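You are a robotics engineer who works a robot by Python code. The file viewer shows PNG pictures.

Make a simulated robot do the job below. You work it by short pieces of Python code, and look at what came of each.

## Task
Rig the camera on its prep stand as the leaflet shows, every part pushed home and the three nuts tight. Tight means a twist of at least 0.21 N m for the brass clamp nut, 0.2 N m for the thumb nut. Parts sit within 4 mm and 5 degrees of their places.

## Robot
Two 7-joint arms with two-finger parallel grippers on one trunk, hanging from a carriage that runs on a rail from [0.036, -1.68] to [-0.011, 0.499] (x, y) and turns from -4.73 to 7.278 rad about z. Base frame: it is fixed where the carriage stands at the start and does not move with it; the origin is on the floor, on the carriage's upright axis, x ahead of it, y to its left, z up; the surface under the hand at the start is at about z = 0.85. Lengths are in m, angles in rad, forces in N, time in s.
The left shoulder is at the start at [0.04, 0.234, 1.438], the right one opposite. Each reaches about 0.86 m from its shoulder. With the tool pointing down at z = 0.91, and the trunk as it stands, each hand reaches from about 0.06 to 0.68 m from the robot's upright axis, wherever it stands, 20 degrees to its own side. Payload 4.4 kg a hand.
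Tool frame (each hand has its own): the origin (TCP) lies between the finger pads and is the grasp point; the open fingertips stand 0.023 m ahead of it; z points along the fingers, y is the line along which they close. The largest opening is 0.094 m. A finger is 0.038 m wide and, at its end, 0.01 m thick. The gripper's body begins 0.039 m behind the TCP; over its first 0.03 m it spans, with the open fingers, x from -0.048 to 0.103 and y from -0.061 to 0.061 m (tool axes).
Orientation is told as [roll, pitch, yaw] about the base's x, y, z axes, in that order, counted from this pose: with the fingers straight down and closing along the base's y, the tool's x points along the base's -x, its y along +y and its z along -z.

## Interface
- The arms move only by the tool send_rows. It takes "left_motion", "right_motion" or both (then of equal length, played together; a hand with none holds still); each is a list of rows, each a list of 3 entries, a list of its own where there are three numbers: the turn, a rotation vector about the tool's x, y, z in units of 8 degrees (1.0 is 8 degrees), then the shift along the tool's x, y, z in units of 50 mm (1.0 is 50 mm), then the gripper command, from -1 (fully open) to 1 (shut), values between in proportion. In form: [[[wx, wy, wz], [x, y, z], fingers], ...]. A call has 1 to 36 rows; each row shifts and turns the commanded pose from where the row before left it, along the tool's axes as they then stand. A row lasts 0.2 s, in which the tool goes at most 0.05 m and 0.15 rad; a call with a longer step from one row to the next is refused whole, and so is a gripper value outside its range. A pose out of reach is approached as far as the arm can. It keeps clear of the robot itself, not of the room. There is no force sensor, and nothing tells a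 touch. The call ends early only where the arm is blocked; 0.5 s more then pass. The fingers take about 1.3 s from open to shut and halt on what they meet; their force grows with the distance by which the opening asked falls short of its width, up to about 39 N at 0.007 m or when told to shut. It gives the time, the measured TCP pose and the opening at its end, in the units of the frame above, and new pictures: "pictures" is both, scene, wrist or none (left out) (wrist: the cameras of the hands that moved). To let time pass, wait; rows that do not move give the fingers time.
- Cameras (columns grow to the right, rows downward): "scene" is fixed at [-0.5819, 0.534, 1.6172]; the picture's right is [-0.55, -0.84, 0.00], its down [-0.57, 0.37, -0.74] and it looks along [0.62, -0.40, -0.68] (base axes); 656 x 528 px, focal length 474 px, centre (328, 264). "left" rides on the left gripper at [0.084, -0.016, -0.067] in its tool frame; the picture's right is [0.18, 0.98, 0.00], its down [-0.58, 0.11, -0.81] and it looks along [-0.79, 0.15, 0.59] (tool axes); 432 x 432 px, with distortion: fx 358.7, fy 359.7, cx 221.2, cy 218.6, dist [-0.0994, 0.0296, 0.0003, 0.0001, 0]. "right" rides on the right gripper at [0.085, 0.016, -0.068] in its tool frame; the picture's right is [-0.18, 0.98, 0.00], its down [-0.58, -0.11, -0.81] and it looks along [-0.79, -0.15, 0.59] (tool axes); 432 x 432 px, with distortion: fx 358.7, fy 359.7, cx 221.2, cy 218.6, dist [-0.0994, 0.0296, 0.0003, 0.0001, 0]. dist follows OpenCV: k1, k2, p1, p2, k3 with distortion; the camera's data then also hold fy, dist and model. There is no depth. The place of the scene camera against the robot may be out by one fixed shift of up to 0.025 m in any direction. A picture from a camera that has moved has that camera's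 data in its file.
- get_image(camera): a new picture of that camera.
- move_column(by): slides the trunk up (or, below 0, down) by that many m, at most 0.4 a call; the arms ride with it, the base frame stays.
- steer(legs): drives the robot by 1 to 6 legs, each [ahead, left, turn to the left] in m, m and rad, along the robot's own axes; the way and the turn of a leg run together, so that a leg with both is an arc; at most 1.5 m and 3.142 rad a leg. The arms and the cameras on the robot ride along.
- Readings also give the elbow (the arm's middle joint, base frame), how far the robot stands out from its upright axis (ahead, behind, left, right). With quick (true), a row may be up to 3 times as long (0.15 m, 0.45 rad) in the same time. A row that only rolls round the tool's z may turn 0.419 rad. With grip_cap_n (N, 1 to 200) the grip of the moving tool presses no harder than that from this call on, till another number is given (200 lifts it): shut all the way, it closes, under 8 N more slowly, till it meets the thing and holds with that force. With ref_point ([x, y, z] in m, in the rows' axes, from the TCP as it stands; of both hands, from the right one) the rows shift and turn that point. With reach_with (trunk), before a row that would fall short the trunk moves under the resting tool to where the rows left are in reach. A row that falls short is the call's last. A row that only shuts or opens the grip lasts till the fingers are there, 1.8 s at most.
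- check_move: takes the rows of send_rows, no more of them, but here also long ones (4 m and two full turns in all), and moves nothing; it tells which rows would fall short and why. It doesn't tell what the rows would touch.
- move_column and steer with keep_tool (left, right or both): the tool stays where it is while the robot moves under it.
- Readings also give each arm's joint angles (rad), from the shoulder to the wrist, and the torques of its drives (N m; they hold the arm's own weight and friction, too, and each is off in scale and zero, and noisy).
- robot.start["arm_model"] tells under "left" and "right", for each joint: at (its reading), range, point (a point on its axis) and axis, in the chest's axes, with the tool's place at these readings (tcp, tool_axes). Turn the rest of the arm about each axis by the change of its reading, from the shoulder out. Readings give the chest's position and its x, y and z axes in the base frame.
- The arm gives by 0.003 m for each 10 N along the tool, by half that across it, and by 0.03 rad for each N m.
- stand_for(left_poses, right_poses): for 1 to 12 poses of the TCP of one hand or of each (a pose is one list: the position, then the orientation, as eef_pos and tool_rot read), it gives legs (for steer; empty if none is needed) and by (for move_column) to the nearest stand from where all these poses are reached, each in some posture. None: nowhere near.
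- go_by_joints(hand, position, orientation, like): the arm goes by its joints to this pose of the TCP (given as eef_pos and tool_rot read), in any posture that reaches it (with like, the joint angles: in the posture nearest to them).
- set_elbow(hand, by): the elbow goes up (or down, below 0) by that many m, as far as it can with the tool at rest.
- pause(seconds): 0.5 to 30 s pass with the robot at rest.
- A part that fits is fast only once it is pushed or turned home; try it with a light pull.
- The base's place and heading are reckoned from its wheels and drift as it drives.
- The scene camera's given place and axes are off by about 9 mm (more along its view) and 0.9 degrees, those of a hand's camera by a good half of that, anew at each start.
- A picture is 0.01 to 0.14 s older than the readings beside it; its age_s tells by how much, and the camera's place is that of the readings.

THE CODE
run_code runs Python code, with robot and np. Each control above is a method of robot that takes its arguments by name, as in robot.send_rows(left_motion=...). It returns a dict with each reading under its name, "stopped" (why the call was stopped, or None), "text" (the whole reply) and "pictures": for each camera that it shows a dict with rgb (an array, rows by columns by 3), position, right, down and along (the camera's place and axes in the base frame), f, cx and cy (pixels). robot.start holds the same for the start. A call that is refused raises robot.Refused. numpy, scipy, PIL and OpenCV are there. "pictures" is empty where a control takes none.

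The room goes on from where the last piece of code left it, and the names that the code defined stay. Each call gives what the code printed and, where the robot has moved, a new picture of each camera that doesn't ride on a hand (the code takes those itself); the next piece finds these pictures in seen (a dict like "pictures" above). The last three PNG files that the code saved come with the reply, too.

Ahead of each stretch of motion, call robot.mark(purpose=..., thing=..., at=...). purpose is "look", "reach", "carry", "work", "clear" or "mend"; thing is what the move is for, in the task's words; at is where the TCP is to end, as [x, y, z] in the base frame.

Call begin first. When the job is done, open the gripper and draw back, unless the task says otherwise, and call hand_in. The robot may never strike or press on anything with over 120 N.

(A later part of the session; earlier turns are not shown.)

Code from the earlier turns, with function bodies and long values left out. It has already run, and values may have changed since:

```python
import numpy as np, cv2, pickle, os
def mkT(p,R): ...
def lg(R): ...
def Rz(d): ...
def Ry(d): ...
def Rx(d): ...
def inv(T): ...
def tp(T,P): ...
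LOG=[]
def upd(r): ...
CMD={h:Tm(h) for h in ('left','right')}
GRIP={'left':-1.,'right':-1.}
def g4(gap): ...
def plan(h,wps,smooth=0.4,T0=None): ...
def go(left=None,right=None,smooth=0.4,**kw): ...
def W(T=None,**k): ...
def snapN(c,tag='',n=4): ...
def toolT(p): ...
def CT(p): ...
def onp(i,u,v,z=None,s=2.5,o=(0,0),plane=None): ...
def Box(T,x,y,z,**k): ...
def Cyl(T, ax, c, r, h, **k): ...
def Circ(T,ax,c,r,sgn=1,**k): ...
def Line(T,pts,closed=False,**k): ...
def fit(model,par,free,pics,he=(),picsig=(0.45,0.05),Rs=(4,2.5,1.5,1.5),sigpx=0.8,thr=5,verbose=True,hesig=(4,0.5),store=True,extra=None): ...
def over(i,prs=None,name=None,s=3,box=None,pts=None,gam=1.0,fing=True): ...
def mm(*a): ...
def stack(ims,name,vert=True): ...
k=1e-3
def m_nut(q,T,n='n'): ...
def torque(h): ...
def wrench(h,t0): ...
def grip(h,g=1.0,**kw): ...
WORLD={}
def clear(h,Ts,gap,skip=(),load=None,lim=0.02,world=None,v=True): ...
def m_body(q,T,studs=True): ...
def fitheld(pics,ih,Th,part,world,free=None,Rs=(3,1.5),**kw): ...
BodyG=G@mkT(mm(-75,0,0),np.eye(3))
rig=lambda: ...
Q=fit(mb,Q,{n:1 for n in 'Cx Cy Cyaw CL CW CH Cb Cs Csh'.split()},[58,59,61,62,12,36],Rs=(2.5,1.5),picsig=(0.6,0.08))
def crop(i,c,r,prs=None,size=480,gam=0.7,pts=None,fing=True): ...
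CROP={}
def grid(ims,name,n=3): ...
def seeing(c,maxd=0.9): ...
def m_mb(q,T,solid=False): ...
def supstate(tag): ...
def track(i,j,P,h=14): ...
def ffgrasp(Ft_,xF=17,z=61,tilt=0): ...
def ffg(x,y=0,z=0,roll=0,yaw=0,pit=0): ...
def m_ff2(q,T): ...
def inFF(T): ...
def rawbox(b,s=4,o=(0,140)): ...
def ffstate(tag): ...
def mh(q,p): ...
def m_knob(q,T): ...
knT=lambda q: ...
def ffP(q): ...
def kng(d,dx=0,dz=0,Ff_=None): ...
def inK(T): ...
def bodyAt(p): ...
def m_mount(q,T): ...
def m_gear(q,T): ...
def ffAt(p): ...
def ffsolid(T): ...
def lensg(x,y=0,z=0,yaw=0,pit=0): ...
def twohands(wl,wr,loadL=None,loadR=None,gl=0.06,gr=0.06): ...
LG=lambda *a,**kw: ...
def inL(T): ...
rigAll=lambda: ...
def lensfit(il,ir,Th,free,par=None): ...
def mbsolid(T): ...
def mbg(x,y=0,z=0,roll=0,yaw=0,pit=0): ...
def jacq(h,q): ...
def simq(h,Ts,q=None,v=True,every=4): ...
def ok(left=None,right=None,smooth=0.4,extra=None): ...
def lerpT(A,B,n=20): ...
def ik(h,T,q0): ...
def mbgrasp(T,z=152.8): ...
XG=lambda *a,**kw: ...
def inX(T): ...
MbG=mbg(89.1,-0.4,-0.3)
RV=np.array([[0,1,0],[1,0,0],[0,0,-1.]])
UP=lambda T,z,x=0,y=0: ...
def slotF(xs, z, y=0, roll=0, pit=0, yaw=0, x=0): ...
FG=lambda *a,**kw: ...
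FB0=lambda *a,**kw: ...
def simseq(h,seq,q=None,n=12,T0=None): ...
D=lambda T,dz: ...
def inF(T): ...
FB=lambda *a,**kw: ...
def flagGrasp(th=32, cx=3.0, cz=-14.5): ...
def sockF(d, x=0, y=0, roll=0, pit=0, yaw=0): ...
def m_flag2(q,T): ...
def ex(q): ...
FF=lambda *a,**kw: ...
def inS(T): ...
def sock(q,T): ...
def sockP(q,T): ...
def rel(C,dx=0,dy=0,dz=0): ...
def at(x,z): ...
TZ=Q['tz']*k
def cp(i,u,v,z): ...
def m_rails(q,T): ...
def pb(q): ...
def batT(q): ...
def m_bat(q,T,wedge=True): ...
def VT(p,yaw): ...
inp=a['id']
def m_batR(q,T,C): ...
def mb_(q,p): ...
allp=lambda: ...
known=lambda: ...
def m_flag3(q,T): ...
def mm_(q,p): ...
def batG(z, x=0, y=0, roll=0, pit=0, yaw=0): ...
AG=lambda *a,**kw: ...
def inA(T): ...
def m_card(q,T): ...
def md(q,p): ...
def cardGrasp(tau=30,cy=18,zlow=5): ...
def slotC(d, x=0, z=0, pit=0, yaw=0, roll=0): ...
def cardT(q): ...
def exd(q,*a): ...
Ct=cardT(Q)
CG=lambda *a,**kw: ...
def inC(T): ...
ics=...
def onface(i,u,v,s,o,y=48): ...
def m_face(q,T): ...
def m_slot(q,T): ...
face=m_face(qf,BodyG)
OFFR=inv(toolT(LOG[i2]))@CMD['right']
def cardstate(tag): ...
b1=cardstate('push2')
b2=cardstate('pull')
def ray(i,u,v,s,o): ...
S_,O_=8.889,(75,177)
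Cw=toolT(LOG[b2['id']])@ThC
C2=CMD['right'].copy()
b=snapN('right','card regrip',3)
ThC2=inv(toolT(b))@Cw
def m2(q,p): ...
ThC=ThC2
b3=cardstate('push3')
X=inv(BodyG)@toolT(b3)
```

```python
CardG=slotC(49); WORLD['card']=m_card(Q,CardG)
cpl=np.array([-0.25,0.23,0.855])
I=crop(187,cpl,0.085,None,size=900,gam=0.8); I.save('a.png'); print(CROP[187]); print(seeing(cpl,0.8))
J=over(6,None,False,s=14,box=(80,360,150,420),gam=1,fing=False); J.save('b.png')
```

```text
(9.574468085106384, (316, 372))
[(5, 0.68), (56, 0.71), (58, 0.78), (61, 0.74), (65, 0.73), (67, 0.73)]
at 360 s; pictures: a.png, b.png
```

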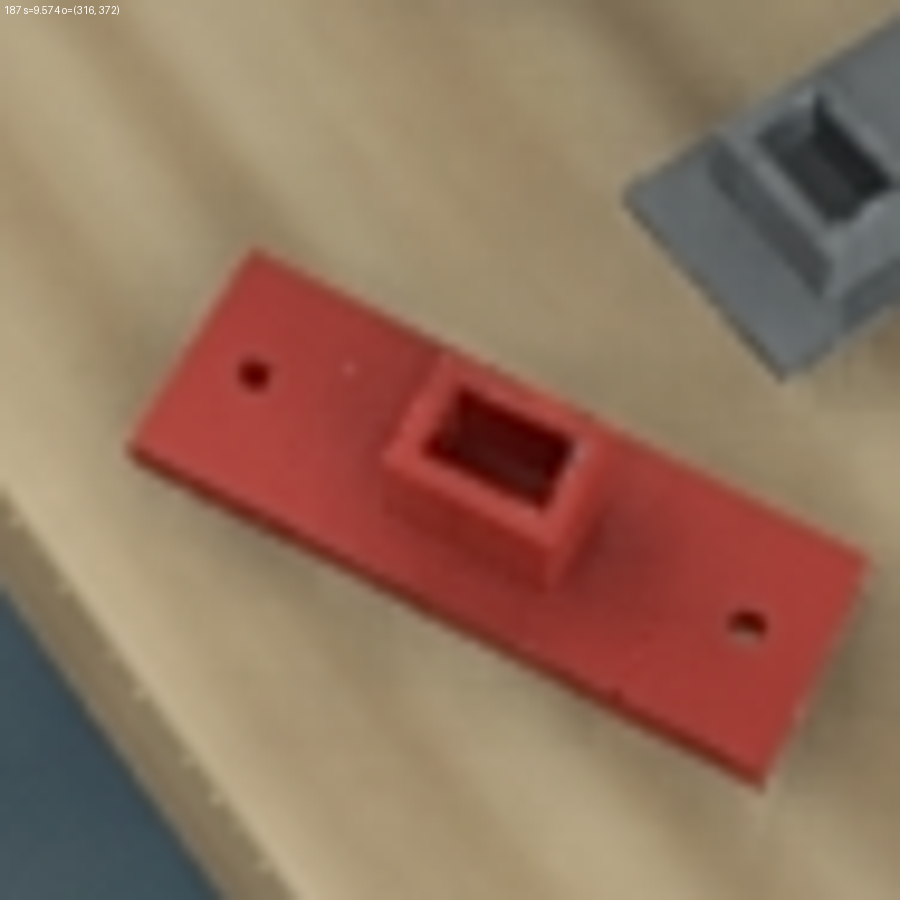

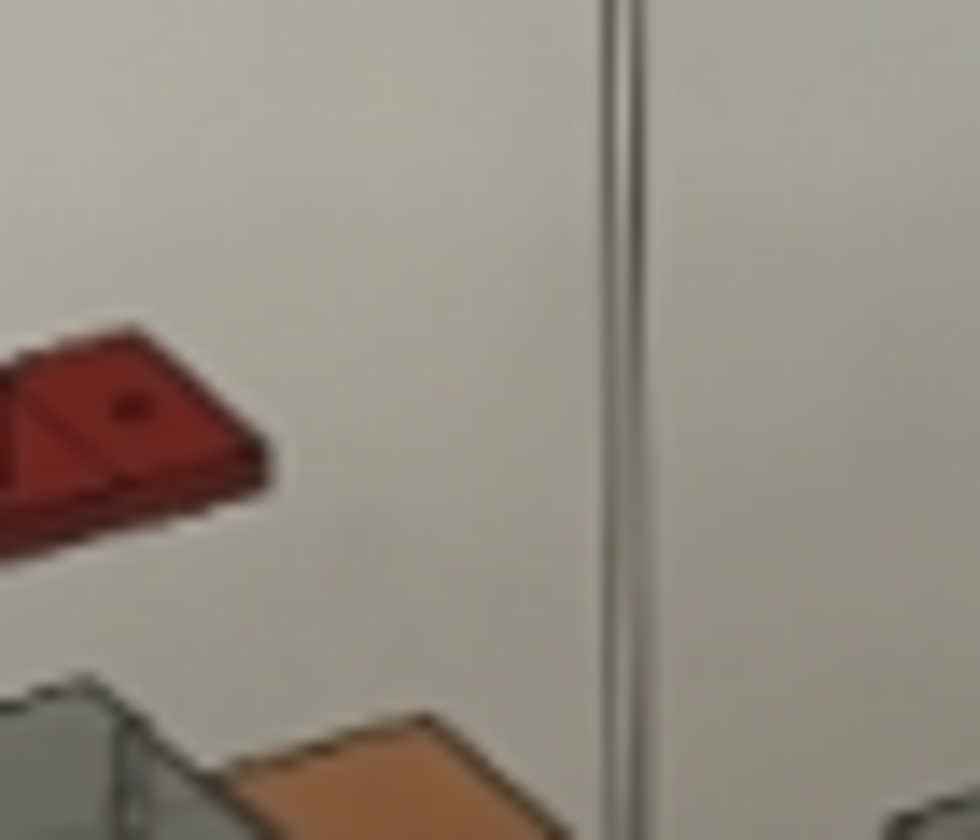

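```python
pts=[cp(187,u,v,TZ+0.006) for u,v in [(255,247),(125,448),(765,778),(868,560),(253,373),(747,622)]]; print(np.round(pts,4))
c0=(pts[4]+pts[5])/2; d=pts[4]-pts[5]; print(np.linalg.norm(d),np.degrees(np.arctan2(d[1],d[0])))
def plT(q): return mkT(mm(q['Px'],q['Py'],Q['tz']),Rz(q['Pyaw']))
def m_pl(q,T):
    t=q['Pt']*k; H=q['PH']*k; so=q['Pso']*k
    o=[Box(T,(-q['PL']/2*k,q['PL']/2*k),(-q['PW']/2*k,q['PW']/2*k),(0,t)),Box(T,(so-q['PsL']/2*k,so+q['PsL']/2*k),(-q['PsW']/2*k,q['PsW']/2*k),(t,H),skip=('-z',))]
    o+=[Circ(T,'z',[s*q['Ph']*k,0,t],q['Pr']*k) for s in(-1,1)]
    o.append(Line(T,[[so+sx*q['PiL']/2*k,sy*q['PiW']/2*k,H] for sx,sy in((1,1),(-1,1),(-1,-1),(1,-1))],closed=True))
    return o
qp=dict(Px=c0[0]*1e3,Py=c0[1]*1e3,Pyaw=np.degrees(np.arctan2(d[1],d[0])),PL=132,PW=48,Pt=6,PH=22,Pso=0,PsL=34,PsW=26,PiL=24,PiW=16,Ph=51,Pr=3.5)
qp=fit(lambda q,p:m_pl(q,plT(q))+known()+m_card(Q,Ct),qp,dict(Px=2,Py=2,Pyaw=2,PL=3,PW=3,Pt=1.5,PH=4,Pso=2,PsL=3,PsW=3,PiL=3,PiW=3,Ph=1),[187],Rs=(3,2,1.5),store=False)
crop(187,cpl,0.085,m_pl(qp,plT(qp)),size=900,gam=0.8).save('a.png')
N2=np.array([-0.14,0.15,TZ])
print([cp(187,*uv,TZ+0.013) for uv in []]); crop(83,N2,0.03,None,size=480); print(cp(83,240,240,TZ+0.013))
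grid([crop(i,N2+[0,0,0.007],0.03,m_nut(Q,mkT(N2,np.eye(3)),'m'),size=480) for i in (83,110,187)],'b.png',3)
```

```text
[[-0.1926  0.2377  0.8558]
 [-0.2147  0.2823  0.8558]
 [-0.3305  0.2226  0.8558]
 [-0.3084  0.1805  0.8558]
 [-0.2149  0.2534  0.8558]
 [-0.3057  0.2067  0.8558]]
0.10209167036813449 27.20842789180625
Px=-261.30(0.61) Py=230.41(0.70) Pyaw=26.94(0.33) PL=130.19(0.79) PW=48.02(0.56) Pt=6.31(0.85) PH=24.51(1.06) Pso=0.28(0.60) PsL=34.54(1.14) PsW=27.01(1.01) PiL=24.22(1.40) PiW=15.99(1.20) Ph=50.99(0.75)
 pic 187 n 2129 med 0.26 dpose mm [-0.04  0.26 -0.04] deg [-0.02  0.01  0.  ]
[]
[-0.1335  0.1554  0.8628]
at 360 s; pictures: a.png, b.png
```

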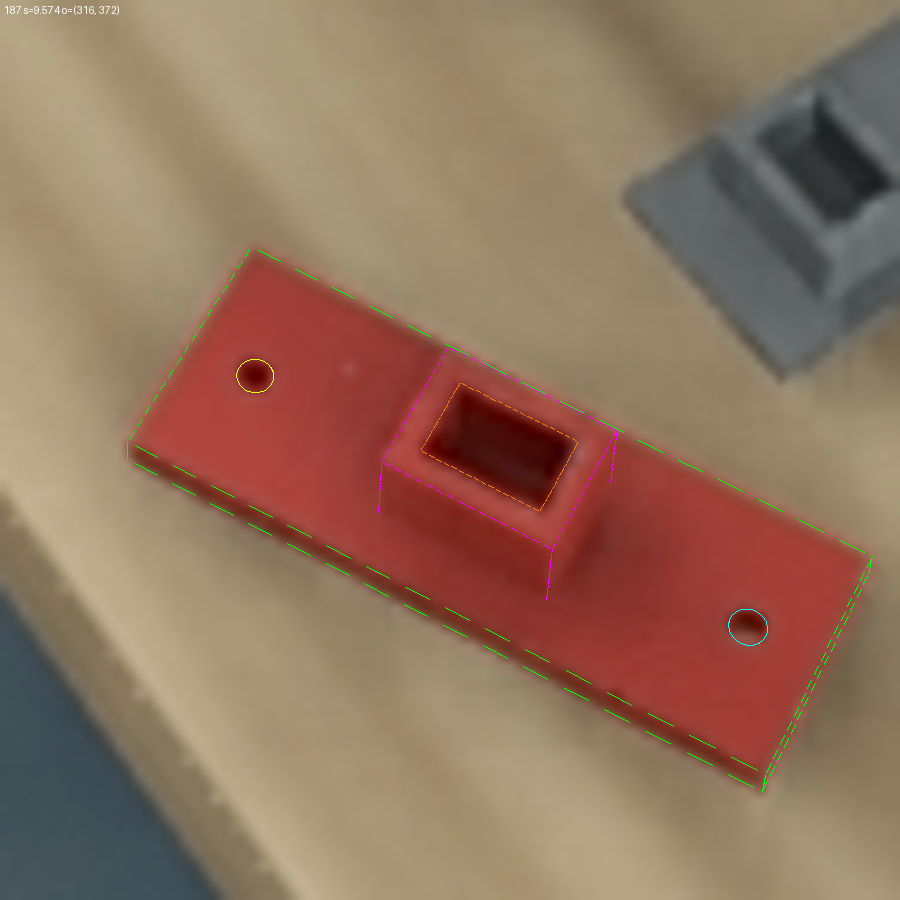

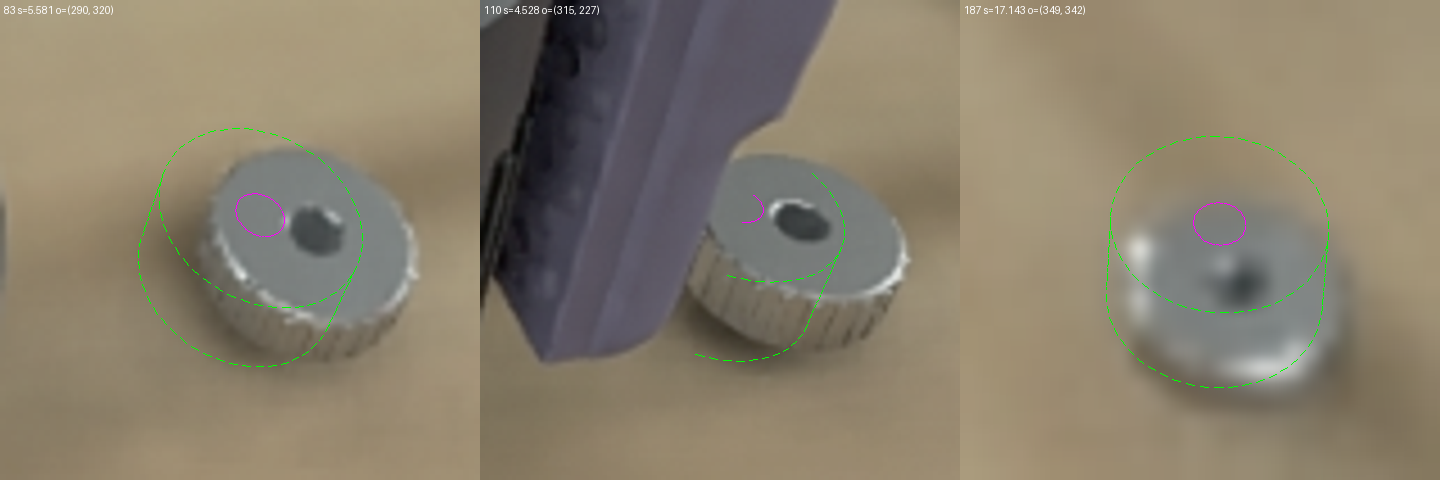

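```python
Q.update(qp); Q['Pso']=0; Pt_=plT(Q); WORLD['plate']=m_pl(Q,Pt_)[:2]
qn=dict(x1=523.5,y1=155.8,x2=-147.5,y2=150.5,mR=12.7,mH=13,mh=3.1,mB=2)
def mn(q,p): return m_nut(q,mkT(mm(q['x1'],q['y1'],Q['tz']) if p['cam']=='left' else mm(q['x2'],q['y2'],Q['tz']),np.eye(3)),'m')
qn=fit(mn,qn,dict(x1=2,y1=2,x2=2,y2=2,mR=1,mH=2,mh=0.5,mB=2),[83,110,201,inp],Rs=(5,3,2,1.5))
grid([crop(i,mm(qn['x1'],qn['y1'],857) if i==inp else mm(qn['x2'],qn['y2'],857),0.022,mn(qn,LOG[i]),size=480,gam=0.6) for i in (83,110,201,inp)],'b.png',4)
```

```text
x1=523.79(0.71) y1=155.34(0.47) x2=-146.70(0.70) y2=152.41(0.65) mR=12.26(0.10) mH=12.75(0.80) mh=3.33(0.12) mB=2.97(0.88)
 pic 83 n 148 med 0.32 dpose mm [-0.27 -0.1   0.15] deg [-0.    0.01  0.  ]
 pic 110 n 102 med 0.35 dpose mm [ 0.23 -0.2  -0.03] deg [-0.   -0.    0.01]
 pic 201 n 33 med 0.2 dpose mm [ 0.01  0.21 -0.23] deg [ 0. -0. -0.]
 pic 185 n 142 med 0.27 dpose mm [-0.01  0.03  0.07] deg [-0.  0.  0.]
at 360 s; pictures: b.png
```

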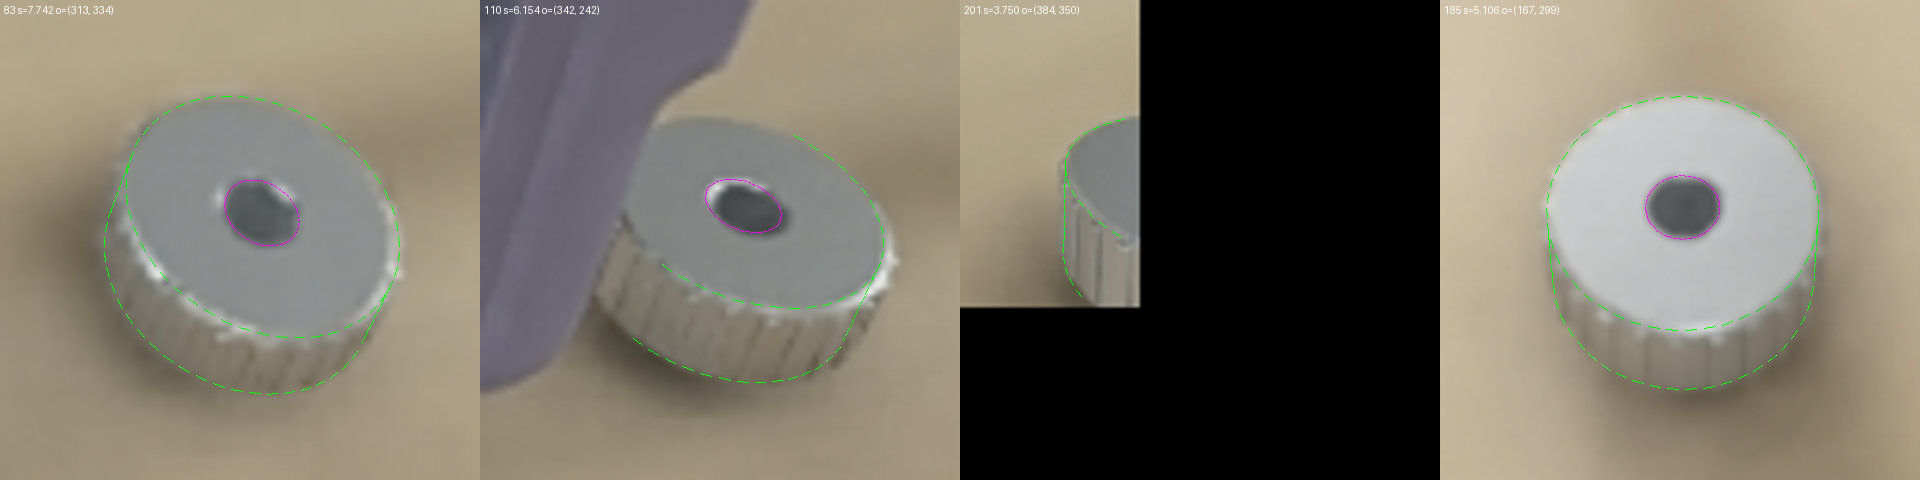

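```python
Q.update(mR=12.6,mH=12.7,mh=3.3,mB=3.0); N1=mm(qn['x1'],qn['y1'],Q['tz']); N2=mm(qn['x2'],qn['y2'],Q['tz'])
WORLD['nut2']=[Cyl(mkT(N2,np.eye(3)),'z',mm(0,0,0),0.013,(0,0.013))]
TgP=mkT(mm(0,0,31.8),RV); Gp_=Pt_@TgP
Trel=rel(C2,0,-3.5,-1)
robot.mark(purpose='clear',thing='card',at=list(rel(Trel,0,35,0)[:3,3]))
r=go(None,[W(Trel,g=g4(0.024),t=0.4)],smooth=0.2)
L_=lerpT(Trel,Gp_,10)
wr=[W(rel(Trel,0,32,6),v=0.1),W(mkT([-0.05,0.19,1.05],L_[2][:3,:3]),g=g4(0.056),v=0.2),W(UP(Gp_,0.09,0.03),v=0.235),W(UP(Gp_,0.04),v=0.15)]
o=ok(None,wr,extra=[Gp_]); print(o)
cs=[clear('right',[T],0.024 if i_<3 else 0.056,lim=0.06,v=False)[:1] for i_,(T,g) in enumerate(plan('right',wr))]; print(cs)
if o[0]:
    robot.mark(purpose='reach',thing='top plate',at=list(Gp_[:3,3]))
    r=go(None,wr); b=snapN('right','plate pre'); a=snapN('left','nut1 pre2'); s_=snapN('scene','plate pre',4); ipp=b['id']; inp=a['id']
    stack([over(ipp,m_pl(Q,Pt_),False,s=2.2),over(s_['id'],m_card(Q,CardG)[2:]+m_body(Q,BodyG),False,s=6,box=(290,160,430,280),gam=0.7)],'a.png',False)
```

```text
right pos [0.0285 0.1054 1.0412] err mm [ 0.8 -3.9  1.7] deg [-0.11 -0.07 -0.12] gap 0.0242 q [ 0.33  0.22 -1.8   1.81 -0.24 -1.63  1.76]
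(True, 'every row is in reach')
[[(4.2, 'tip+', 'card')], [(3.8, 'tip+', 'card')], [(18.2, 'tip+', 'card')], [(42.1, 'tip+', 'card')], [], [], [], [], [], [], [(48.0, 'tip-', 'plate')], [(30.9, 'tip-', 'plate')], [(26.6, 'tip+', 'plate')]]
right pos [-0.2616  0.2289  0.9223] err mm [-0.3 -1.5  0.7] deg [-0.15  0.18 -0.37] gap 0.0562 q [ 0.41  0.77 -2.12  1.76  0.01 -0.92  1.48]
at 364 s; pictures: scene, a.png
```

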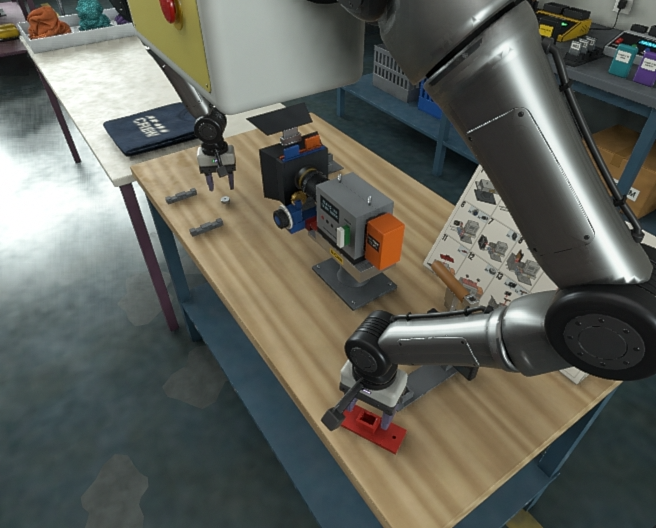

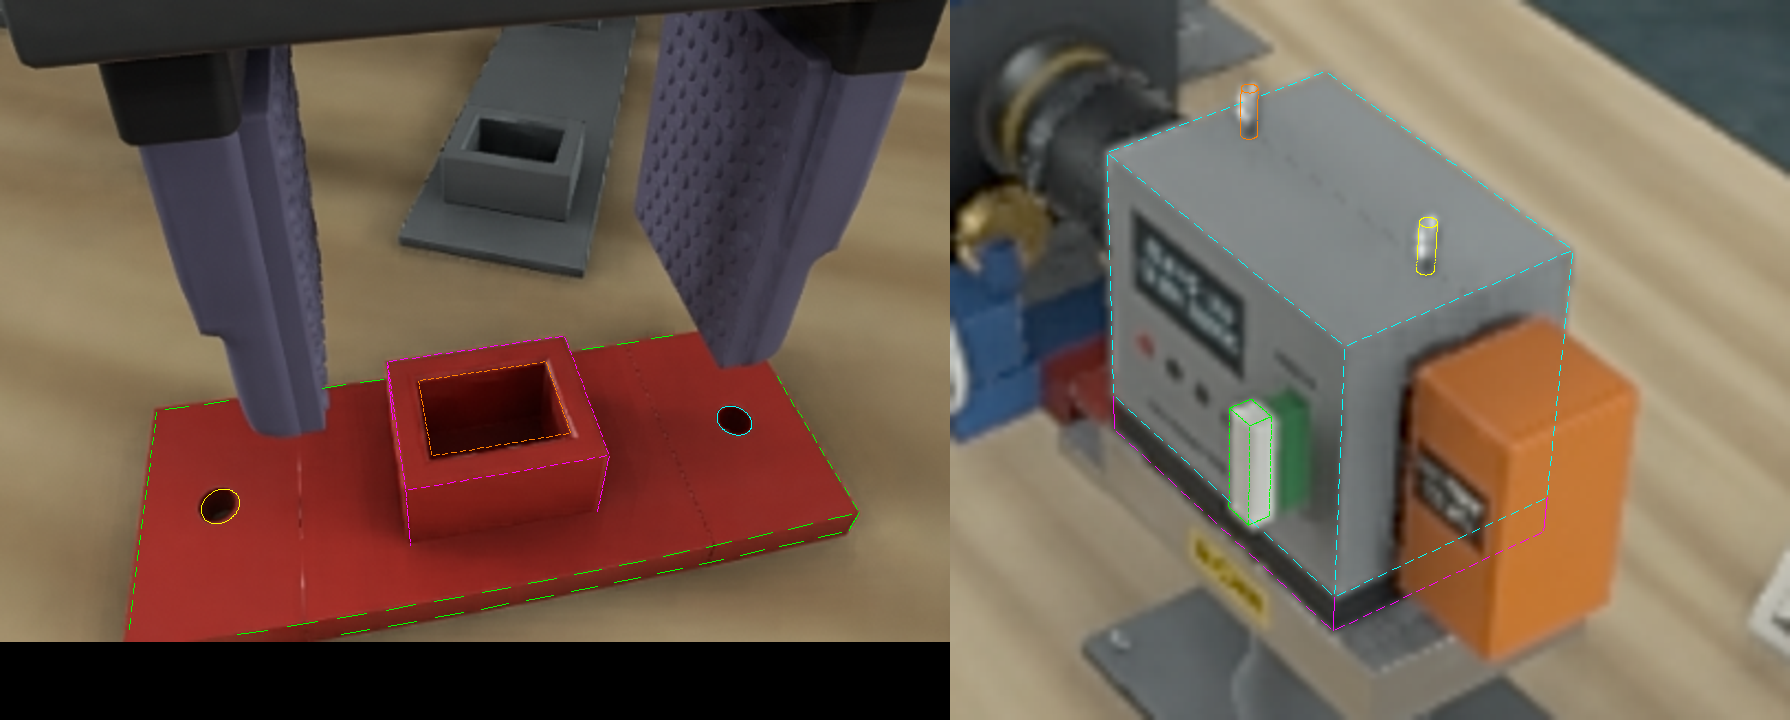

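```python
qp=fit(lambda q,p:m_pl(q,plT(q))+(known() if p['cam']=='scene' else []),{n:Q[n] for n in Q if n[0]=='P'},dict(Px=2,Py=2,Pyaw=1,PL=1,PW=1,Pt=1,PH=1.5,PsL=1,PsW=1,PiL=1,PiW=1,Pr=0.5),[187,ipp],Rs=(3,2,1.5))
Q.update(qp); Pt_=plT(Q); WORLD['plate']=m_pl(Q,Pt_)[:2]; TgP=mkT(mm(0,0,Q['Pt']+25.8),RV); Gp_=Pt_@TgP
q1=fit(lambda q,p:m_nut(Q,mkT(mm(q['x'],q['y'],Q['tz']),np.eye(3)),'m'),dict(x=N1[0]*1e3,y=N1[1]*1e3),dict(x=2,y=2),[inp],Rs=(4,2.5,1.5))
N1=mm(q1['x'],q1['y'],Q['tz']); Gn1=VT(N1+[0,0,0.0258],-25)
OFF=inv(toolT(LOG[inp]))@CMD['left']; OFFR=inv(toolT(LOG[ipp]))@CMD['right']
robot.mark(purpose='reach',thing='top plate and thumb nut',at=list(Gp_[:3,3]))
r=go([W(UP(Gn1,0.012)@OFF,g=g4(0.036),v=0.08),W(Gn1@OFF,v=0.04)],[W(Gp_@OFFR,g=g4(0.046),v=0.07)])
a=snapN('left','nut1 open',3); b=snapN('right','plate open',3)
def nutin(i,h0):
    q=fit(lambda q,p:m_nut(Q,mkT(mm(q['x'],q['y'],Q['tz']),np.eye(3)),'m'),dict(x=h0[0]*1e3,y=h0[1]*1e3),dict(x=2,y=2),[i],Rs=(5,3,1.5),store=False,picsig=(0.01,0.001),verbose=False)
    T=mkT(mm(q['x'],q['y'],Q['tz']),np.eye(3)); print('nut in tool',np.round(tp(inv(toolT(LOG[i])),T[:3,3])*1e3,2)); return T
Tn=nutin(a['id'],N1)
print('plate in tool',np.round((inv(toolT(b))@Pt_)[:3,3]*1e3,2))
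stack([over(a['id'],m_nut(Q,Tn,'m'),False,s=2.2),over(b['id'],m_pl(Q,Pt_),False,s=2.2)],'a.png',False)
```

```text
Px=-261.24(0.37) Py=231.01(0.40) Pyaw=26.76(0.09) PL=129.87(0.25) PW=47.95(0.21) Pt=7.42(0.26) PH=25.09(0.27) PsL=35.04(0.14) PsW=26.90(0.17) PiL=24.43(0.19) PiW=16.99(0.21) Pr=3.38(0.08)
 pic 187 n 1797 med 0.28 dpose mm [0.63 0.88 0.22] deg [-0.02  0.03 -0.05]
 pic 213 n 339 med 0.17 dpose mm [-0.17 -0.03  0.03] deg [0.   0.01 0.  ]
x=524.48(0.51) y=154.94(0.46)
 pic 214 n 140 med 0.45 dpose mm [-0.03  0.03  0.3 ] deg [-0. -0. -0.]
left pos [0.5242 0.1539 0.8755] err mm [-2.5  1.9  1. ] deg [ 0.06 -0.17  0.2 ] gap 0.036 q [-0.07  1.   -1.18  1.15  1.   -0.31  1.52]
right pos [-0.2605  0.231   0.8838] err mm [ 0.  -1.4  1.3] deg [-0.16  0.05 -0.17] gap 0.0466 q [ 0.38  0.7  -2.12  1.61  0.   -0.82  1.5 ]
nut in tool [-1.01  0.28 25.85]
plate in tool [ 0.76 -1.09 34.13]
at 366 s; pictures: scene, a.png
```

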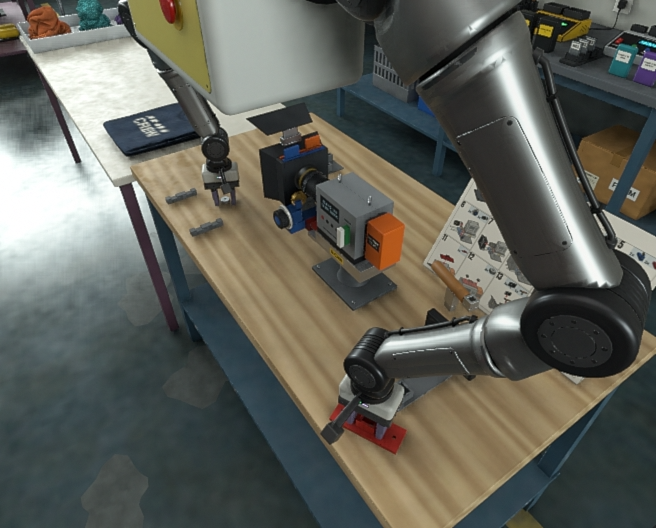

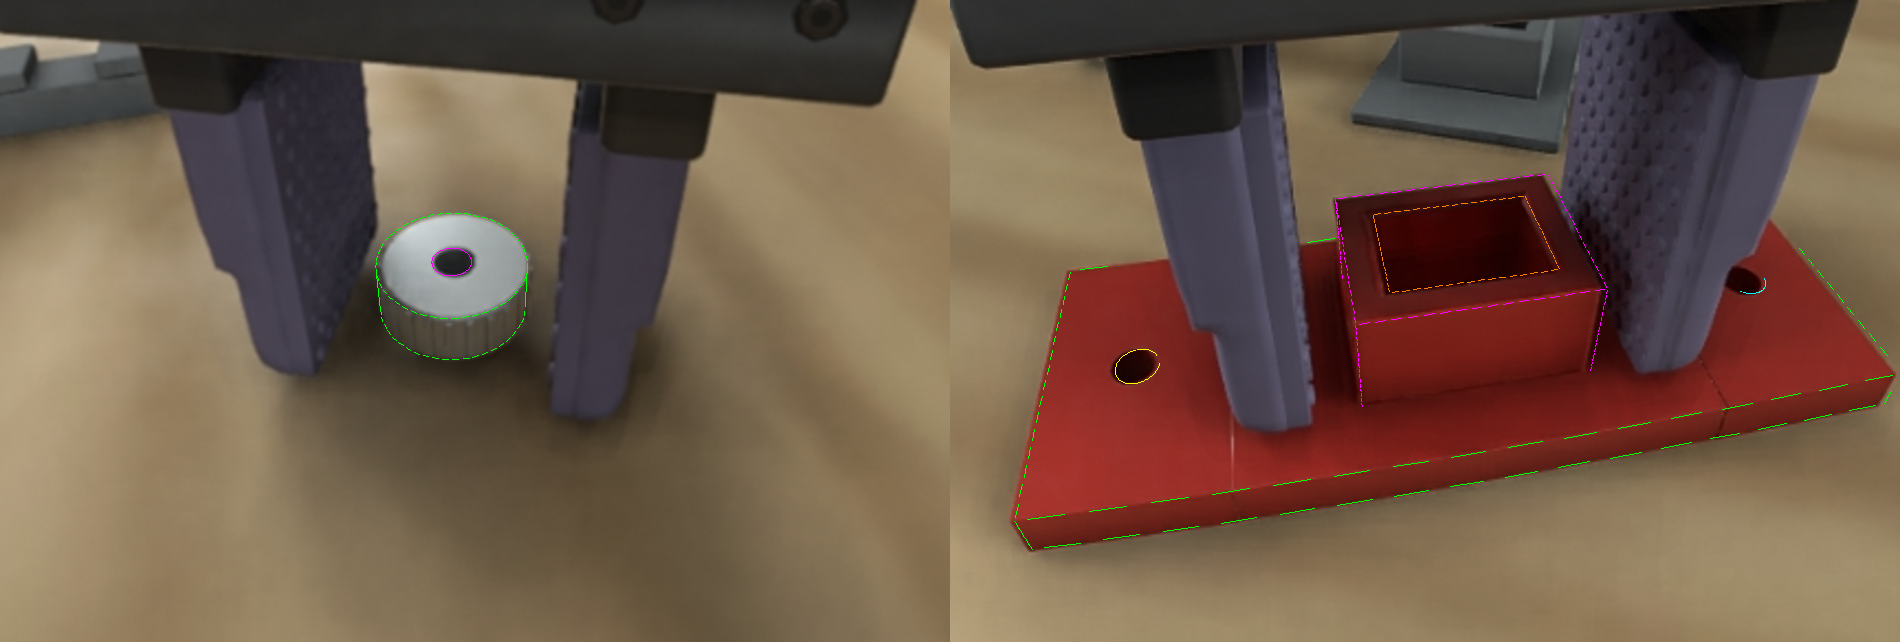

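```python
CLn=CMD['left']@mkT(mm(-0.9,0,0),np.eye(3))
r=go([W(CLn,t=0.2)],[W(CMD['right'],t=0.2)],smooth=0.0) if False else None
rowsL=[[[0,0,0],[-0.9/50,0,0],float(GRIP['left'])],[[0,0,0],[0,0,0],1.0]]; rowsR=[[[0,0,0],[0,0,0],float(GRIP['right'])],[[0,0,0],[0,0,0],1.0]]
r=robot.send_rows(left_motion=rowsL,right_motion=rowsR); upd(r); CMD['left']=CLn; GRIP['left']=GRIP['right']=1.0
print(r['stopped'],r['left_finger_gap'],r['right_finger_gap'])
a=snapN('left','nut1 grip',3); b=snapN('right','plate grip',3)
Tn=nutin(a['id'],N1); ThN1=inv(toolT(a))@Tn
ThP=inv(toolT(b))@Pt_
ThP=fitheld([b['id']],b['id'],ThP,lambda T:m_pl(Q,T),[],free=dict(hx=1.5,hy_=1,hz_=0.5,hrx=0.3,hry=0.3,hrz=0.7),picsig=(0.01,0.001),store=False); print(np.round(ThP[:3,3]*1e3,2),np.round(np.degrees(lg(ThP[:3,:3]@RV)),2))
stack([over(a['id'],m_nut(Q,Tn,'m'),False,s=2.2),over(b['id'],m_pl(Q,toolT(b)@ThP),False,s=2.2)],'a.png',False)
```

```text
None 0.0233 0.0338
nut in tool [-0.57  0.39 26.5 ]
hx=0.74(0.04) hy_=0.01(0.08) hz_=-0.16(0.07) hrx=-0.16(0.16) hry=-0.07(0.09) hrz=-0.01(0.10)
 pic 219 n 245 med 0.15 dpose mm [ 0. -0.  0.] deg [-0.  0. -0.]
[ 0.73  0.03 34.38] [ 0.11 -0.08  0.11]
at 367 s; pictures: scene, a.png
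```

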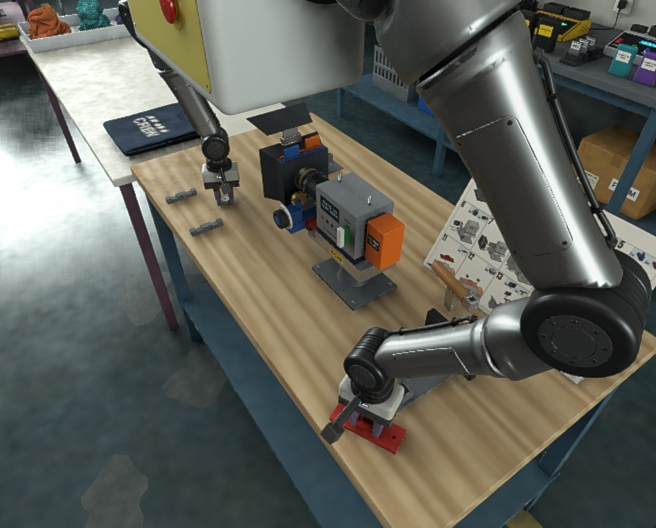

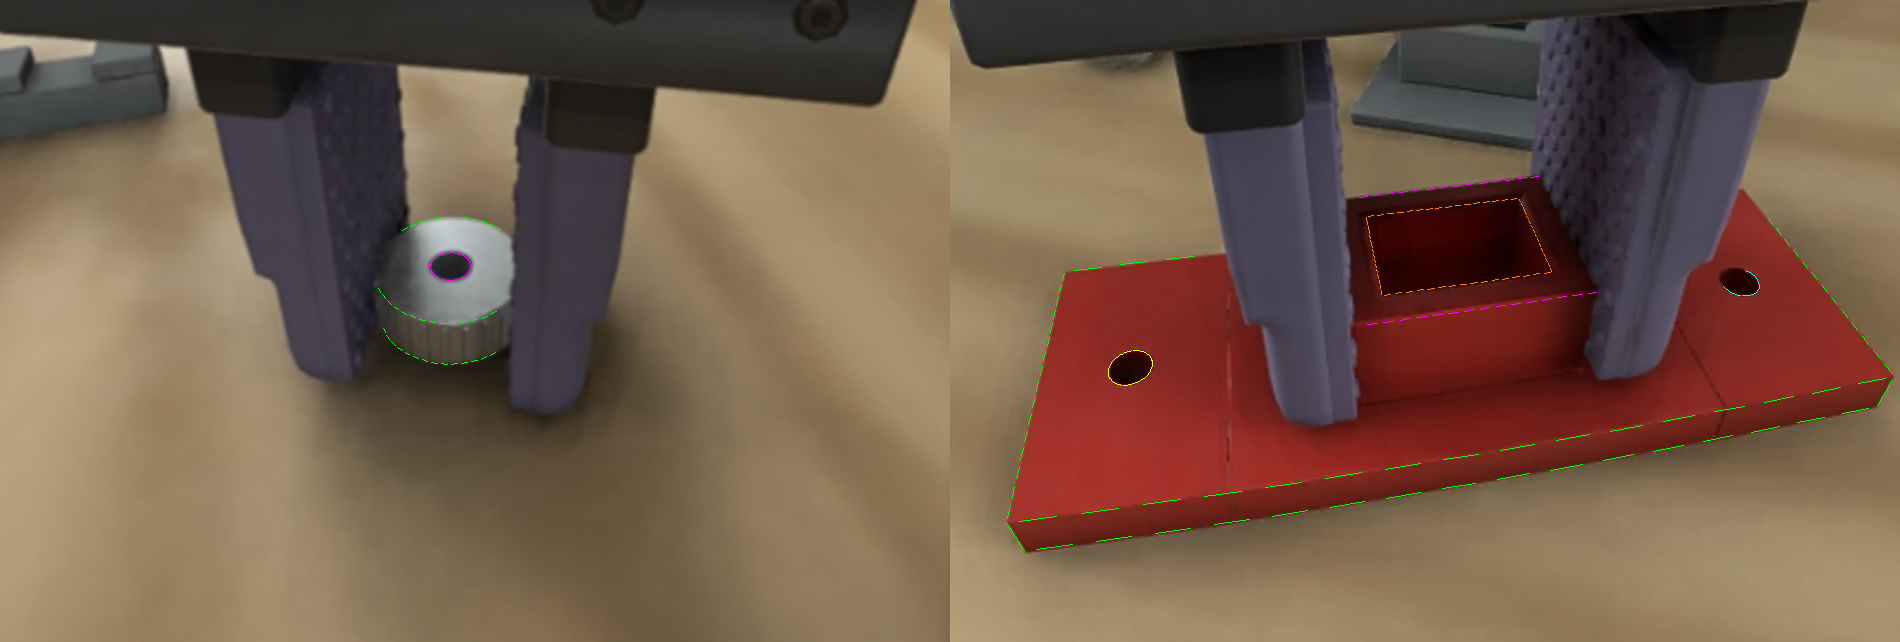

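```python
ldP=m_pl(Q,ThP)[:2]
def plG(h,x=0,y=0,roll=0,pit=0,yaw=0): return BodyG@mkT(mm(x,y,Q['CH']+h),Rx(roll)@Ry(pit)@Rz(yaw))
PG=lambda *a,**kw: plG(*a,**kw)@inv(ThP)
def inP(T):
    X=inv(plG(0))@T; return np.round(X[:3,3]*1e3,2),np.round(np.degrees(lg(X[:3,:3])),2)
T1=CMD['right']; L_=lerpT(T1,PG(45),10)
wr=[W(UP(T1,0.04),v=0.15),W(mkT([-0.17,0.19,1.07],L_[3][:3,:3]),v=0.235),W(PG(58,-70,60),v=0.235),W(PG(45),v=0.12)]
o=ok(None,wr,extra=[PG(0)]); print(o)
cs=[clear('right',[T],0.034,lim=0.06,load=ldP,skip=('plate',),v=False)[:1] for T,g in plan('right',wr)]; print(cs)
if o[0] and min(c_[0][0] for c_ in cs[2:] if c_)>15:
    robot.mark(purpose='carry',thing='top plate',at=list(PG(0)[:3,3]))
    r=go(None,wr); b=snapN('right','plate high'); iph=b['id']
    T=toolT(b)@ThP; print(inP(T))
    stack([over(iph,m_pl(Q,T)+m_body(Q,BodyG),False,s=2.2),over(iph,None,False,s=2.2)],'a.png',False)
```

```text
(True, 'every row is in reach')
[[(5.7, 'LOAD', 'table')], [(28.9, 'LOAD', 'table')], [], [], [], [], [], [], [(44.3, 'LOAD', 'body')], [(36.2, 'LOAD', 'body')], [(49.1, 'LOAD', 'body')], [(41.3, 'LOAD', 'body')], [(33.3, 'LOAD', 'body')], [(29.6, 'LOAD', 'body')], [(27.0, 'LOAD', 'body')], [(26.1, 'LOAD', 'body')]]
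right pos [0.0778 0.0278 1.1652] err mm [ 3.6 -2.1  0.9] deg [ 0.16 -0.23  0.  ] gap 0.0338 q [ 0.68  0.1  -1.55  1.91  0.7  -1.76  1.68]
(array([ 3.42, -2.31, 45.95]), array([ 0.17, -0.24, -0.07]))
at 370 s; pictures: scene, a.png
```

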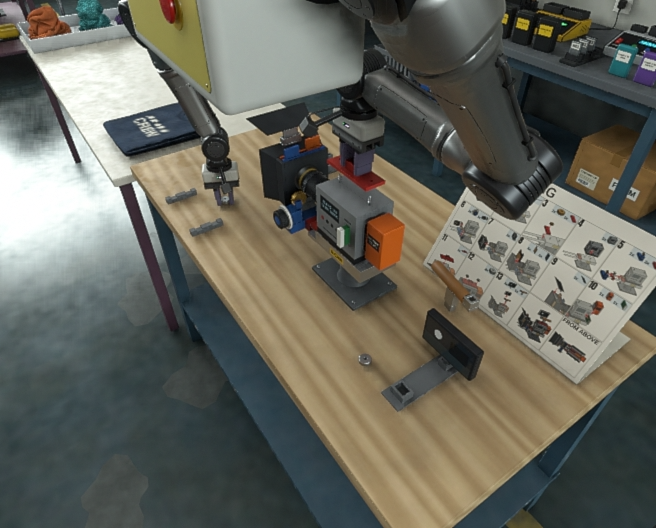

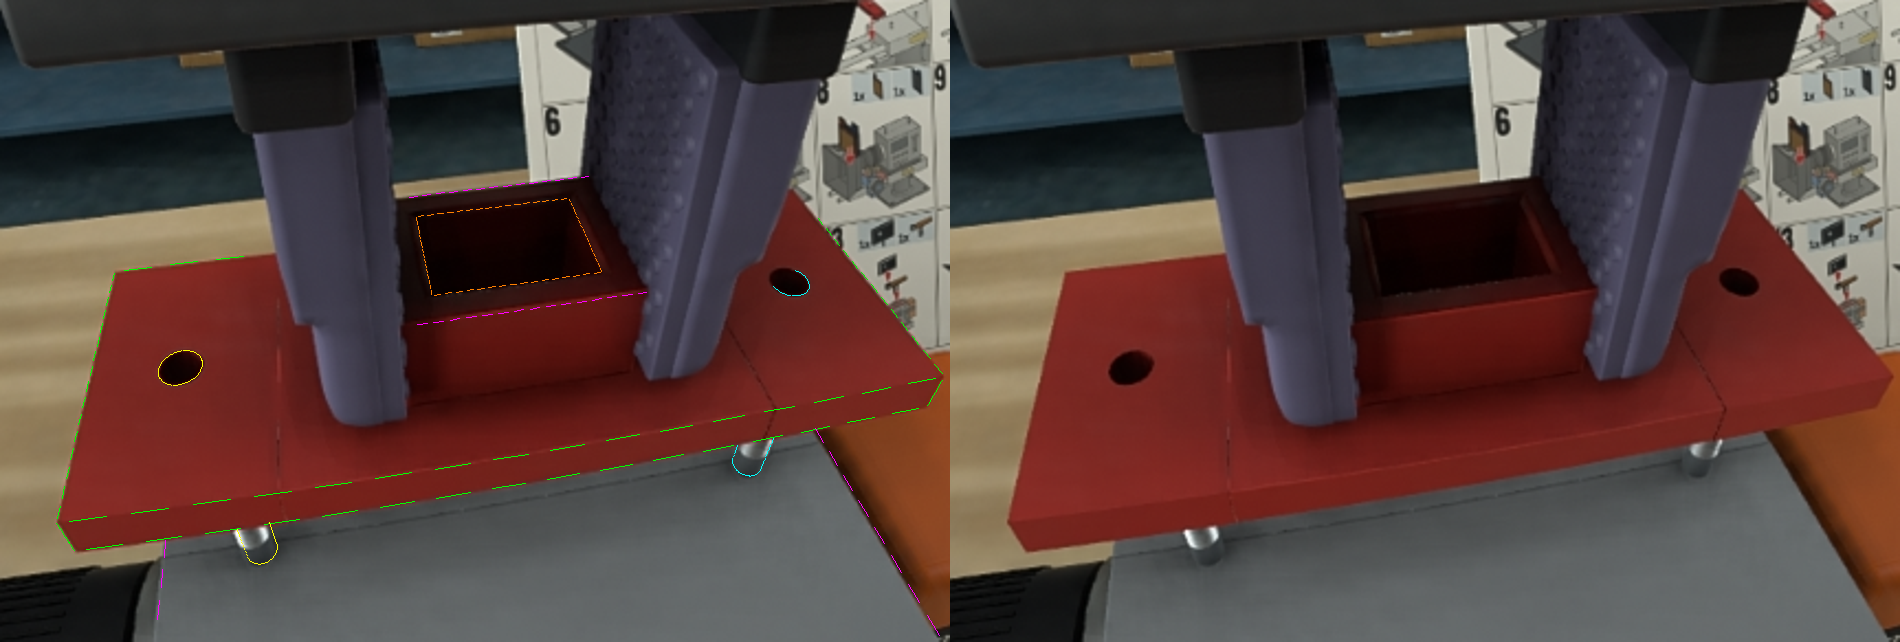

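```python
print(Q['Cs'],Q['Csh'],Q.get('Cso'),Q['Ph'])
s_=snapN('scene','plate high',4)
def mm_(q,p):
    T=LOG[iph]['cmd'] # unused
    qq={**Q,'Cs':q['Cs']*k if Q['Cs']<1 else q['Cs'],'Cso':q['Cso']}
    pl=[dict(x,occ=True) for x in m_pl(Q,p['all'][iph]@ThP)[:2]]
    return m_body(qq,BodyG)+pl+(rig()+m_mb(Q,MbG) if p['cam']=='scene' else [])
q=fit(mm_,dict(Cs=51,Cso=0),dict(Cs=0.2,Cso=0.5),[iph,s_['id']],Rs=(4,3,2,1.5),picsig=(1.2,0.08))
T=toolT(LOG[iph])@ThP; print(inP(T))
pr=m_body({**Q,'Cso':q['Cso']},BodyG)+m_pl(Q,T)
grid([crop(iph,tp(BodyG,mm(51,0,128)),0.025,pr,size=600),crop(iph,tp(BodyG,mm(-51,0,128)),0.025,pr,size=600),crop(s_['id'],tp(BodyG,mm(0,0,150)),0.08,pr,size=600)],'a.png',3)
```

```text
50.92230066534918 18.884823603969718 -0.011719767677967891 50.99053860144195
Cs=51.01(0.14) Cso=-0.00(0.19)
 pic 220 n 82 med 0.17 dpose mm [-0.53 -0.34  0.02] deg [-0.    0.01 -0.  ]
 pic 221 n 1083 med 0.32 dpose mm [-1.04 -0.32 -0.08] deg [-0.01 -0.02  0.06]
(array([ 2.88, -2.63, 45.97]), array([ 0.17, -0.24, -0.07]))
at 370 s; pictures: a.png
```

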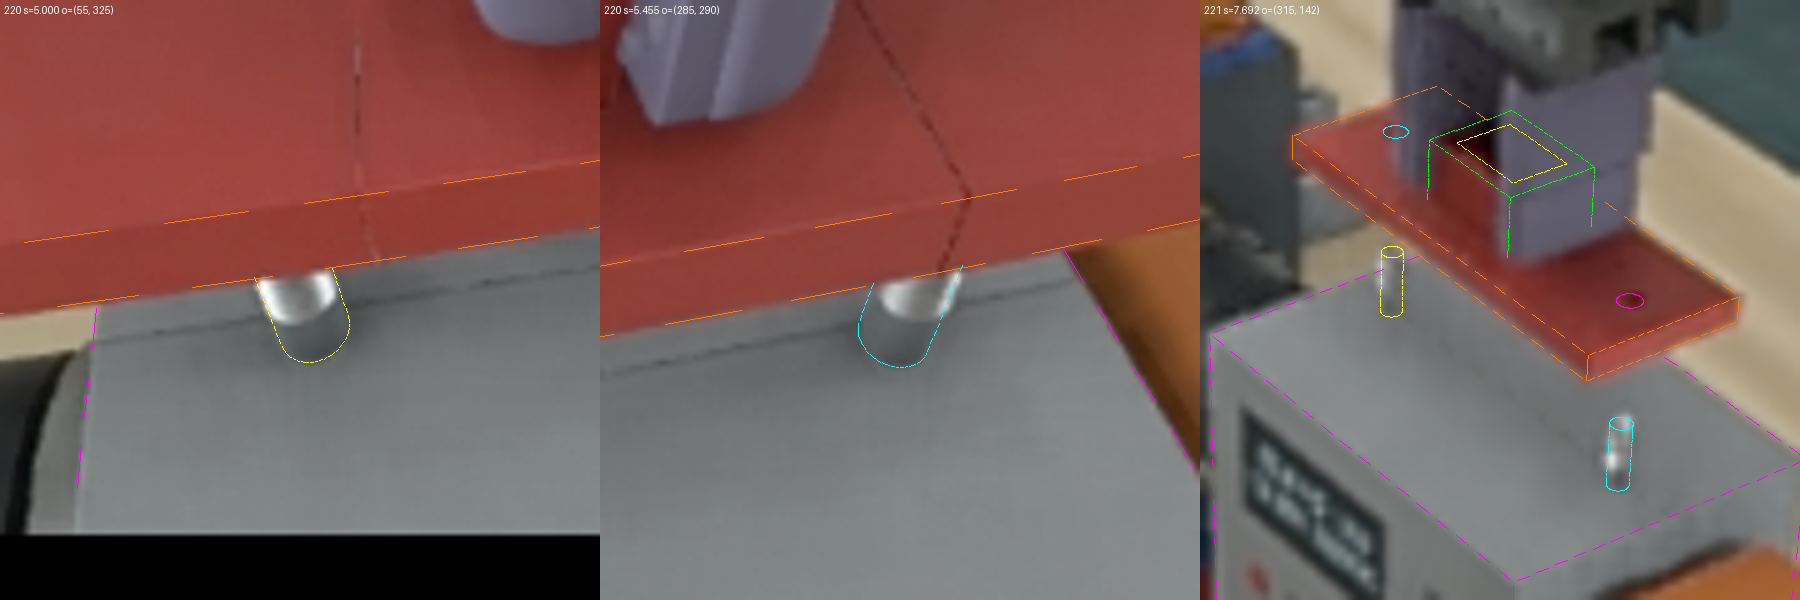

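```python
OFFR=inv(toolT(LOG[iph]))@CMD['right']
r=go(None,[W(PG(32)@OFFR,v=0.06),W(PG(22)@OFFR,v=0.04)])
b=snapN('right','plate low'); s_=snapN('scene','plate low',4); ipl=b['id']; print('raw',inP(toolT(b)@ThP))
def mm_(q,p):
    pl=[dict(x,occ=True) for x in m_pl(Q,p['all'][ipl]@ThP)[:2]]
    return m_body(Q,BodyG)+pl+(rig()+m_mb(Q,MbG) if p['cam']=='scene' else m_card(Q,CardG)[2:])
q=fit(mm_,dict(z=0),dict(z=1),[ipl,s_['id']],Rs=(4,3,2,1.5),picsig=(1.2,0.08))
T=toolT(LOG[ipl])@ThP; print(inP(T))
pr=m_body(Q,BodyG)+m_pl(Q,T)
stack([over(ipl,pr,False,s=2.2),crop(s_['id'],tp(BodyG,mm(0,0,140)),0.08,pr,size=640)],'a.png',False)
```

```text
right pos [0.0736 0.0311 1.1415] err mm [ 2.2 -1.5  1.2] deg [ 0.14  0.22 -0.23] gap 0.0338 q [ 0.66  0.11 -1.58  1.87  0.67 -1.72  1.66]
raw (array([-1.08,  0.96, 22.22]), array([-0.03,  0.49, -0.17]))
z=0.00(1.00)
 pic 222 n 7 med 0.02 dpose mm [-0.33 -0.47 -0.31] deg [-0.  0.  0.]
 pic 223 n 907 med 0.3 dpose mm [0.14 0.27 0.27] deg [-0.    0.02 -0.01]
(array([-1.43,  0.49, 21.91]), array([-0.03,  0.49, -0.17]))
at 372 s; pictures: scene, a.png
```

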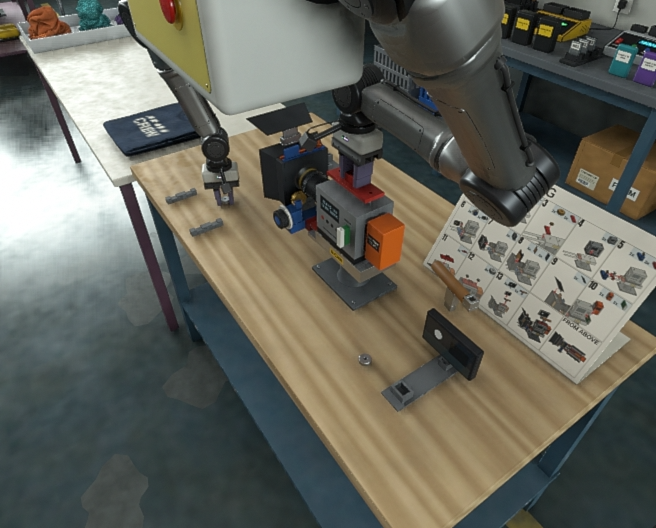

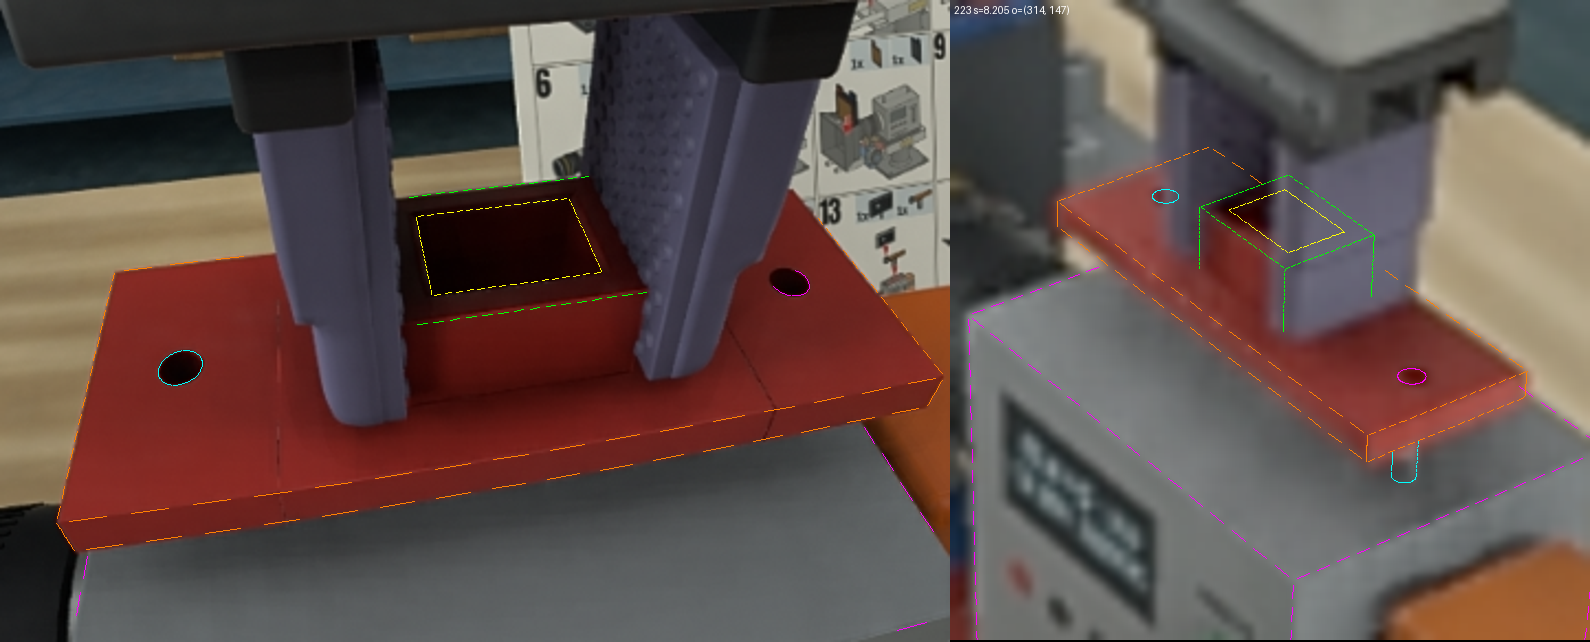

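```python
OFFR=inv(toolT(LOG[ipl]))@CMD['right']; t0R=torque('right')
r=go(None,[W(PG(19.5,-0.2,0)@OFFR,v=0.02),W(PG(13,-0.2,0)@OFFR,v=0.02)],smooth=0.2)
b=snapN('right','plate dip',2); c_=inP(toolT(b)@ThP); w_=wrench('right',t0R); print(c_,w_)
if c_[0][2]<15 and w_[2]>-8:
    r=go(None,[W(PG(2,-0.2,0)@OFFR,v=0.04),W(PG(-3.5,-0.2,0)@OFFR,v=0.02)],smooth=0.2)
    b=snapN('right','plate home',3); print(inP(toolT(b)@ThP),wrench('right',t0R))
s_=snapN('scene','plate home',4); T=toolT(b)@ThP
pr=m_body(Q,BodyG)+m_pl(Q,T)
stack([over(b['id'],pr,False,s=2.2),crop(s_['id'],tp(BodyG,mm(0,0,140)),0.08,pr,size=640)],'a.png',False)
```

```text
right pos [0.0747 0.0298 1.1318] err mm [ 2.4 -2.3  0.4] deg [-0.07  0.36 -0.29] gap 0.0338 q [ 0.65  0.11 -1.58  1.85  0.65 -1.69  1.66]
(array([ 0.04, -0.24, 12.85]), array([-0.3 ,  0.06, -0.08])) [-1.48  3.07 -1.87 -0.43 -0.25 -0.12]
right pos [0.0743 0.0302 1.1196] err mm [ 2.  -1.9  4.7] deg [ 0.05  0.25 -0.29] gap 0.0338 q [ 0.65  0.12 -1.6   1.82  0.64 -1.66  1.65]
(array([-0.09, -0.02,  0.21]), array([-0.12,  0.01, -0.08])) [  3.81  -2.26 -15.54   0.07   0.05   0.19]
at 374 s; pictures: scene, a.png
```

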